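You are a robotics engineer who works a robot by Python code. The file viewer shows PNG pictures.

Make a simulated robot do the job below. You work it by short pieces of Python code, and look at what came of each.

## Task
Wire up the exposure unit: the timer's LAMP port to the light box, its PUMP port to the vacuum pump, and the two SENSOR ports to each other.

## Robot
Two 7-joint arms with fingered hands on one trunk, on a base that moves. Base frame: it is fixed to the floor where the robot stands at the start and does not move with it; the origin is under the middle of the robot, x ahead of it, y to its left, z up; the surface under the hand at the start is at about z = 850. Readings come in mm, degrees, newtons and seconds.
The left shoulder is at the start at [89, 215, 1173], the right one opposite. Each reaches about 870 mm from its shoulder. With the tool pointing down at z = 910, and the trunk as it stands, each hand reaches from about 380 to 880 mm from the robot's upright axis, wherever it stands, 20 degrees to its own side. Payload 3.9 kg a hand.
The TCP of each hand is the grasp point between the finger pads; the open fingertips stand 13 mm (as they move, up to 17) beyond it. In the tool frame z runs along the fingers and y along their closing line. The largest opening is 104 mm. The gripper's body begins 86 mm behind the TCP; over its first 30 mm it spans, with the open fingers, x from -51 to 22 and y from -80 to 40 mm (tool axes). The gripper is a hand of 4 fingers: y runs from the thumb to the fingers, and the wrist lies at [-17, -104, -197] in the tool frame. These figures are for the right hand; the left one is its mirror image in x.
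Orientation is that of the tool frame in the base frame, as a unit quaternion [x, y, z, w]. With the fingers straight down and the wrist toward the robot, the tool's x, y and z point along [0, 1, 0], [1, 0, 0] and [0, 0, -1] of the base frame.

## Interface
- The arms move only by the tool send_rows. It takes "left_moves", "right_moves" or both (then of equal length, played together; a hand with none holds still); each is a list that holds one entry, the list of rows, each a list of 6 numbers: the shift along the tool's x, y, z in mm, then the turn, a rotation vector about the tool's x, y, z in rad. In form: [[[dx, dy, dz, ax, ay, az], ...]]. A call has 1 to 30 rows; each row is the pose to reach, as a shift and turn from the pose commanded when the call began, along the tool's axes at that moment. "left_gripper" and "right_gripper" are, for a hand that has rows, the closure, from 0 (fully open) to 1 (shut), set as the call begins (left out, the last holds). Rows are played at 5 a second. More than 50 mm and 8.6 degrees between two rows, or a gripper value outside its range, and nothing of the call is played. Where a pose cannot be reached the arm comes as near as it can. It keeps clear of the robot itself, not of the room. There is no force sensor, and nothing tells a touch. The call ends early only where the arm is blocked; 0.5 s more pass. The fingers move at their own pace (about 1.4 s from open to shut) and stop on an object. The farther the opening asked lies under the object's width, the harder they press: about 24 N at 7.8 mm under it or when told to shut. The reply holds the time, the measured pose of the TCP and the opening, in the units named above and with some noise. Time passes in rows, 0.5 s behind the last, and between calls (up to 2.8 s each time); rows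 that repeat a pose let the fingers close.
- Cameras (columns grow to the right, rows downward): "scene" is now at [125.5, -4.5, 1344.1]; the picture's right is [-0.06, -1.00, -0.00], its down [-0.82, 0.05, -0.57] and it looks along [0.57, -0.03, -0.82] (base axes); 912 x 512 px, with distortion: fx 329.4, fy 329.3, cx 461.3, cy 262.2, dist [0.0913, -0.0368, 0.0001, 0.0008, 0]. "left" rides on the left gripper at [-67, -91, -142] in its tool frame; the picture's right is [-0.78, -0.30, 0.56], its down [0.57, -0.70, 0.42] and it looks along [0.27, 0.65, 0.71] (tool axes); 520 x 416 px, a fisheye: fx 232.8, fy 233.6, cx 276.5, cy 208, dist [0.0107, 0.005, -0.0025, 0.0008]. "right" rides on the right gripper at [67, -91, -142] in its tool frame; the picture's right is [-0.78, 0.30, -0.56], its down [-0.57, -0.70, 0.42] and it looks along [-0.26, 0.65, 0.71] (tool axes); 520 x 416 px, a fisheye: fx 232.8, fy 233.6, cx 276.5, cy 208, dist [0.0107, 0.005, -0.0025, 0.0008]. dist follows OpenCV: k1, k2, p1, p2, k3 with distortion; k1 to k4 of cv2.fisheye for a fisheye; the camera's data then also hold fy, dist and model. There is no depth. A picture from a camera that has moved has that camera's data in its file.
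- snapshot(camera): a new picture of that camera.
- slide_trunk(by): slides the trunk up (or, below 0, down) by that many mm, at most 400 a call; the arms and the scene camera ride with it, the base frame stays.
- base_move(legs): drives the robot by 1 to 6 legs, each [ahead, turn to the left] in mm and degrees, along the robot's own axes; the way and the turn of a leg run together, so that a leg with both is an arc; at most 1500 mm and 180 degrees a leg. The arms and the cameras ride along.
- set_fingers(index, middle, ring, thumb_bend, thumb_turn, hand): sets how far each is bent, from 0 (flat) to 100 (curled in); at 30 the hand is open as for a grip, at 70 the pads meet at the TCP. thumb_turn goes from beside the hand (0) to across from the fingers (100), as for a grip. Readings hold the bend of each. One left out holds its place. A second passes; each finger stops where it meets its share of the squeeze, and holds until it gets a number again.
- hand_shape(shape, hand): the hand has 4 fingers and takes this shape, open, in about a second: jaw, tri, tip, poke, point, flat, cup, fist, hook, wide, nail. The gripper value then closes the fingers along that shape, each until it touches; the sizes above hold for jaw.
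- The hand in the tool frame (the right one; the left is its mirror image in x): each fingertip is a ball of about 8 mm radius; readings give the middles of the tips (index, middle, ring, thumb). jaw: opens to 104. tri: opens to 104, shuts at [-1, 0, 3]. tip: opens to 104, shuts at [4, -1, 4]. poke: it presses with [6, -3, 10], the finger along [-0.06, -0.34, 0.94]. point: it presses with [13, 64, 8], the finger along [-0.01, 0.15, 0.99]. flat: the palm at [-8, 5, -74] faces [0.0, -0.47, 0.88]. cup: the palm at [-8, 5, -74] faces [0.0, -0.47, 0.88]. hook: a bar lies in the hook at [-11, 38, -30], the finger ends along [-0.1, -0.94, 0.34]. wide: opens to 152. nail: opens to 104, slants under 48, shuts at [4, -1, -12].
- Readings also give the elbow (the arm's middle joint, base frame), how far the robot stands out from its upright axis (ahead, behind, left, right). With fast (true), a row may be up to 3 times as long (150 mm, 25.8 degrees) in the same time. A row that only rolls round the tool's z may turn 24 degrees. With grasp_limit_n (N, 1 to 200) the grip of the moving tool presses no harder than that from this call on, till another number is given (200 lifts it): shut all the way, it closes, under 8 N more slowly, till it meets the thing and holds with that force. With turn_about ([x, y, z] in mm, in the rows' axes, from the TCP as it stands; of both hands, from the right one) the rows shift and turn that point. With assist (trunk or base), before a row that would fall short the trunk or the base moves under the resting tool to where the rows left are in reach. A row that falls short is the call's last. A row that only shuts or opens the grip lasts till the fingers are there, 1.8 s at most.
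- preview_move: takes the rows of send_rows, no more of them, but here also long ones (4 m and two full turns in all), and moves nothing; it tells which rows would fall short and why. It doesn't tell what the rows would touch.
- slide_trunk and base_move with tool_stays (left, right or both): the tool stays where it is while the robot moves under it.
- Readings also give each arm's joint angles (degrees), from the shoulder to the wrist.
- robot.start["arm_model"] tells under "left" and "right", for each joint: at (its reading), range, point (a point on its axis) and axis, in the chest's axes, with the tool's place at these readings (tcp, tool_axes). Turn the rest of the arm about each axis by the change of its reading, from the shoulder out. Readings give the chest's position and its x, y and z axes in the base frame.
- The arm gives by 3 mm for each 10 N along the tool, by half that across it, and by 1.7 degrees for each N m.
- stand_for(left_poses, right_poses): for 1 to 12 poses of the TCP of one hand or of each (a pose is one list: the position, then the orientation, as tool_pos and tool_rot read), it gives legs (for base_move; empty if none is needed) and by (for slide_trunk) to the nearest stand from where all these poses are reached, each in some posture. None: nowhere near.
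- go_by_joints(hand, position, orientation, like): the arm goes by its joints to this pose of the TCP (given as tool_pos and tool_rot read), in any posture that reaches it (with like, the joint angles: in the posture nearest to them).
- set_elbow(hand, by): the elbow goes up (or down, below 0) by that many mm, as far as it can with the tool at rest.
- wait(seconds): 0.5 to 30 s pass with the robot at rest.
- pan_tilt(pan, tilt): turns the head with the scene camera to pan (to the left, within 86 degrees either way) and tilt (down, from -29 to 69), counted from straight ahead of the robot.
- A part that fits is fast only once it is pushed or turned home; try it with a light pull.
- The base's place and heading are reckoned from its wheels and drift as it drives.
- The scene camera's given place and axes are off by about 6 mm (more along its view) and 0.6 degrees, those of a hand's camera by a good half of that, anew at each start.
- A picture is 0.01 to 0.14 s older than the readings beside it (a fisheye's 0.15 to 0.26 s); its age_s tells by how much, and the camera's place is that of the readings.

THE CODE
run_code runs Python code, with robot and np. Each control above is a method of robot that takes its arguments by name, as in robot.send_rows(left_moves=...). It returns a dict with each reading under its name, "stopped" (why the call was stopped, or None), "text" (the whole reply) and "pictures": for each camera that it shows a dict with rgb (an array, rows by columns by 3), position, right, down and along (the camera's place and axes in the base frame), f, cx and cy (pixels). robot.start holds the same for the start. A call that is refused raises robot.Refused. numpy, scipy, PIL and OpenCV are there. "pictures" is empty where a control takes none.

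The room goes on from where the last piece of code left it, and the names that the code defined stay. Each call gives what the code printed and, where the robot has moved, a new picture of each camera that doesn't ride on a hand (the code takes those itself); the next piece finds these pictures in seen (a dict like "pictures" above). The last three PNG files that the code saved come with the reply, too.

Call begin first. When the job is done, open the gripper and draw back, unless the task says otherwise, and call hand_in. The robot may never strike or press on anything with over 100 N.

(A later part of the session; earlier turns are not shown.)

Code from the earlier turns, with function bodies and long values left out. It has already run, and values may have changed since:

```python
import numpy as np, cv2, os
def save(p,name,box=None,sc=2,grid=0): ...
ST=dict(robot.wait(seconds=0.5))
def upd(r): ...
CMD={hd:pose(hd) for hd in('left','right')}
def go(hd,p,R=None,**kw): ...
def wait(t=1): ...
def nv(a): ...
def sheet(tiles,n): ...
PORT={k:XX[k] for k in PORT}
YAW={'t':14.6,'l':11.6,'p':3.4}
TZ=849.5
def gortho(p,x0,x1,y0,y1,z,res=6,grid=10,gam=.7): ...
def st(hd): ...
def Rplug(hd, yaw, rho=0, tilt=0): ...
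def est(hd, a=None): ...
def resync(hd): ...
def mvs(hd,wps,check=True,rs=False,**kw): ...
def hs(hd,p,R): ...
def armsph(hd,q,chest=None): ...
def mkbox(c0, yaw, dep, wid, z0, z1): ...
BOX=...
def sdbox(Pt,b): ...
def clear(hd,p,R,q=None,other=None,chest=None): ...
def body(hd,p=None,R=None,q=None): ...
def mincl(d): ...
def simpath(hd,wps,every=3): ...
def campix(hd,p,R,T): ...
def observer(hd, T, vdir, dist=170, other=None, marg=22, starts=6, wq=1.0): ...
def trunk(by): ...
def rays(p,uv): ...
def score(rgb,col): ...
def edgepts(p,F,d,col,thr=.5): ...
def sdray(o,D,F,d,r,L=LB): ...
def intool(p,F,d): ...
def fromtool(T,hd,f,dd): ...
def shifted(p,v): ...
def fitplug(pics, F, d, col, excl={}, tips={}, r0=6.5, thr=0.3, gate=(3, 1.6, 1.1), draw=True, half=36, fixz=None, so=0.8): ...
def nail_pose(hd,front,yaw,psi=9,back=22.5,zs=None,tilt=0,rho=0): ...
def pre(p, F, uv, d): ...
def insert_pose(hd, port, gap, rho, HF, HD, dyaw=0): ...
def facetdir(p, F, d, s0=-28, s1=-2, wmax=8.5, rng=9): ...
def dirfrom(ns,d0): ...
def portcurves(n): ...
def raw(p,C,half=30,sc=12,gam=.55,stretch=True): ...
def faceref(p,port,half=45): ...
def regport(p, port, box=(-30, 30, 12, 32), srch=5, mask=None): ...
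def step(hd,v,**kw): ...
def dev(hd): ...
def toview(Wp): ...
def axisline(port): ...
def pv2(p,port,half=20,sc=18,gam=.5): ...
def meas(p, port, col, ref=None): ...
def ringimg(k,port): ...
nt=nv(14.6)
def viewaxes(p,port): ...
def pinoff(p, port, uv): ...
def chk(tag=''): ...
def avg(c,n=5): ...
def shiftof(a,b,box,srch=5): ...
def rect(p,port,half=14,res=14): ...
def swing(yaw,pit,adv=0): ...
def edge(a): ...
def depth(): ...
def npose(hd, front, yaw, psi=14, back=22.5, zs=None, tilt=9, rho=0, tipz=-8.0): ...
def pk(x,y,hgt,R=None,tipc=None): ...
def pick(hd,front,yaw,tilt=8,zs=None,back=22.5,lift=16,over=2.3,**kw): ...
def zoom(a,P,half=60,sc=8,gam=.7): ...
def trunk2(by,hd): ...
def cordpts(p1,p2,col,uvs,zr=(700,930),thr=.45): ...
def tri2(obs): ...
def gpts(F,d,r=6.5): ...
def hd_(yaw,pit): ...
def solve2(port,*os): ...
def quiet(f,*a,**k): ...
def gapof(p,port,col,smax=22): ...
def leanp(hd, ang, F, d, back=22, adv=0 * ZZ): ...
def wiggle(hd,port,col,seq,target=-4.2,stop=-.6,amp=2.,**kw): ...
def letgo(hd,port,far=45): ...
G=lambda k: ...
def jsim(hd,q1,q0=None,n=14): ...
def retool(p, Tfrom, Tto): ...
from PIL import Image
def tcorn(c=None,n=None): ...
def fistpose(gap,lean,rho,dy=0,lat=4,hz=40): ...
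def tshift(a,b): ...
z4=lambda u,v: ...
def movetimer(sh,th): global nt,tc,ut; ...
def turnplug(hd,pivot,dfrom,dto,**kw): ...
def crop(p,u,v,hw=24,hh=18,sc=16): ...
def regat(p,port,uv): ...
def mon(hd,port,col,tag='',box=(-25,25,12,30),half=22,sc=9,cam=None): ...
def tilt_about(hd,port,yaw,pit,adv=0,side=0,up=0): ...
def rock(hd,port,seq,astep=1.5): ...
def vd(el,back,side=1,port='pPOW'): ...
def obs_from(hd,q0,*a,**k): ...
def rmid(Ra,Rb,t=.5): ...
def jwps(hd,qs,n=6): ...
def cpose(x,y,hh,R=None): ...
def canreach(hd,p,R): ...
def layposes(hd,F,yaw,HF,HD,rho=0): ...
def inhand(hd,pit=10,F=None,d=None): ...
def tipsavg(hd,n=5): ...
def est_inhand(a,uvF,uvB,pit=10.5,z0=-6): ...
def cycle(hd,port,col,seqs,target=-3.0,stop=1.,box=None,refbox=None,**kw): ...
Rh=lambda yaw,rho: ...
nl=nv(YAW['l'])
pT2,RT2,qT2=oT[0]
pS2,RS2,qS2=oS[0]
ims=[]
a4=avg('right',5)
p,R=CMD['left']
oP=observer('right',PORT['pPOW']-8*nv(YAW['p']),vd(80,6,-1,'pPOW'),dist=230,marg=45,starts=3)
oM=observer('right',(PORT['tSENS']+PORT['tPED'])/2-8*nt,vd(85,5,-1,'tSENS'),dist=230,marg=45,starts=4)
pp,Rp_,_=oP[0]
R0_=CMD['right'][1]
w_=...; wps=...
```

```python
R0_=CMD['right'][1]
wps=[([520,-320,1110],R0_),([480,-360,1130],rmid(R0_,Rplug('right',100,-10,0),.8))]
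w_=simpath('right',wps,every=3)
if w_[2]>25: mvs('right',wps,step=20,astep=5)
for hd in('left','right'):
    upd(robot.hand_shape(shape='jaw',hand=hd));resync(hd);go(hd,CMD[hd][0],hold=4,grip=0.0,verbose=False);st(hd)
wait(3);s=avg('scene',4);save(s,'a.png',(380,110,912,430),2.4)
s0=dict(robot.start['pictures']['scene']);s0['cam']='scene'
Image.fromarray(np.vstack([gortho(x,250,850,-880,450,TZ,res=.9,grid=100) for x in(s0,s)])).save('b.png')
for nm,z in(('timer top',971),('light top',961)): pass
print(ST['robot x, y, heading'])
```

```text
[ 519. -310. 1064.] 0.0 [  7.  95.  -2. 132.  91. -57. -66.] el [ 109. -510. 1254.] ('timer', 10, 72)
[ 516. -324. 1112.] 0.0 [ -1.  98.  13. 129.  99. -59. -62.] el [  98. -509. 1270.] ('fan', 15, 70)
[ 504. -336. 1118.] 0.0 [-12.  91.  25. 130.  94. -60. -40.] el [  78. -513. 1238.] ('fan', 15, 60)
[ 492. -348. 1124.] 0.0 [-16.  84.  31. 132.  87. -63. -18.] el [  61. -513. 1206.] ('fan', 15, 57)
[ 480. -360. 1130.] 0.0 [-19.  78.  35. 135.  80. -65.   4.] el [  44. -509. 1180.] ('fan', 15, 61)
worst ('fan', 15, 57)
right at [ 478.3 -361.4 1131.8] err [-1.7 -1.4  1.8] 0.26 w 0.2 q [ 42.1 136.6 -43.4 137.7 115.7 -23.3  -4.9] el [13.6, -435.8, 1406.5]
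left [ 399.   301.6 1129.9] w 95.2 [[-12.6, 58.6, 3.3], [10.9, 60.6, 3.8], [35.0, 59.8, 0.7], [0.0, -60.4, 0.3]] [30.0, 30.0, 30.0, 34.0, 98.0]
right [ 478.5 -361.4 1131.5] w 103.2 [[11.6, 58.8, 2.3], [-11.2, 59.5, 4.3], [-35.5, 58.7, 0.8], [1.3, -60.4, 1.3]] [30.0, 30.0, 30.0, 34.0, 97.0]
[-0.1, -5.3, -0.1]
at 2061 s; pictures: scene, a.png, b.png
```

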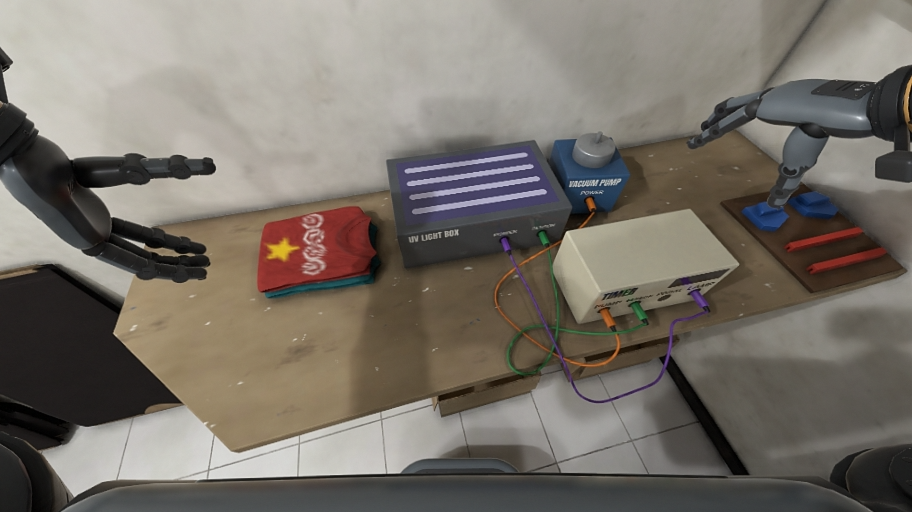

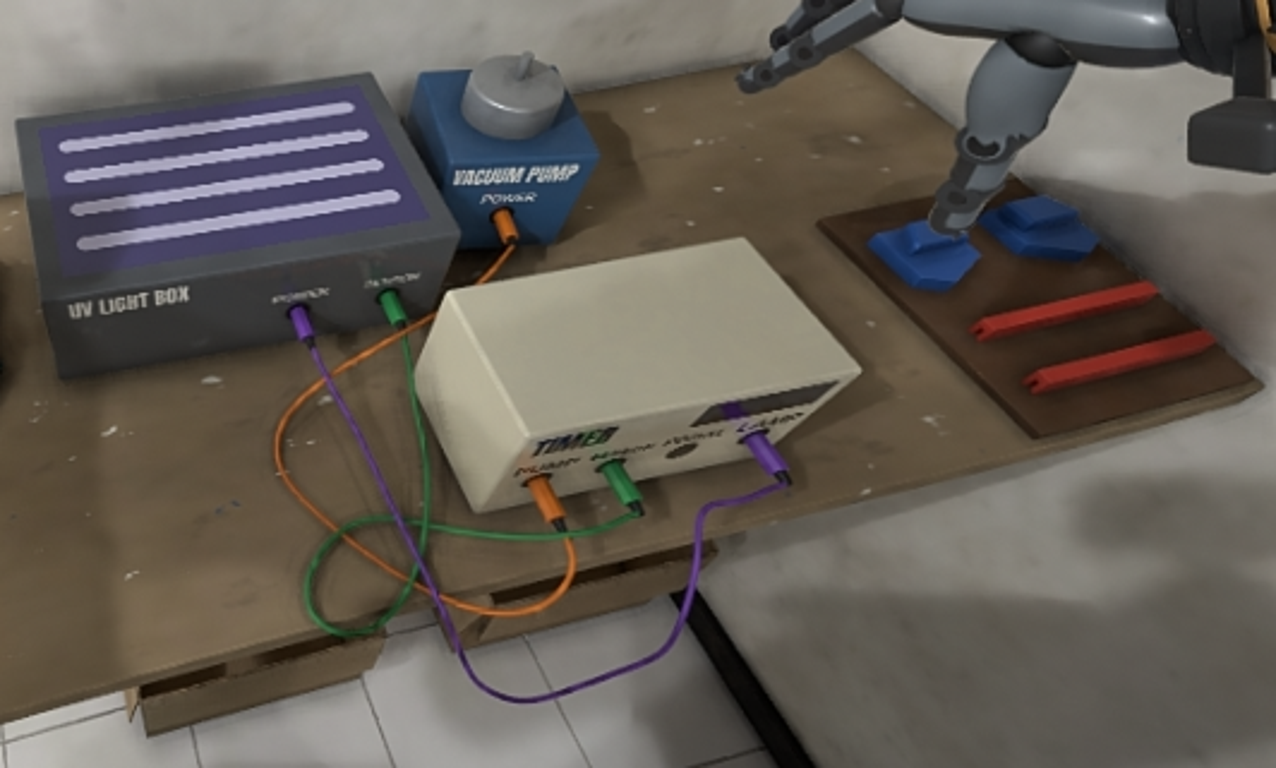

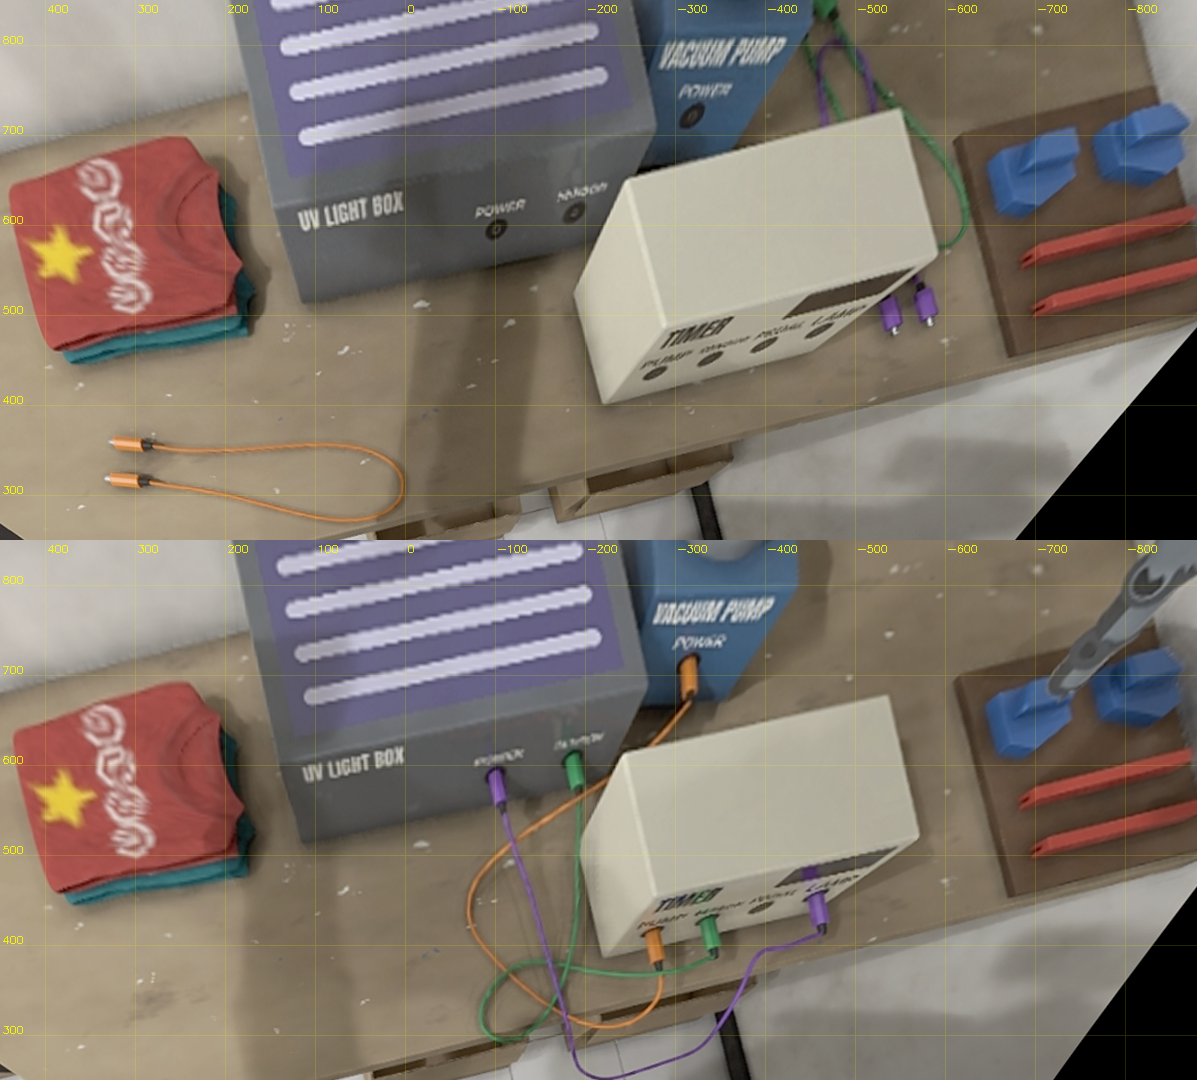

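Request:
hand_in()

```text
Handed in.
```

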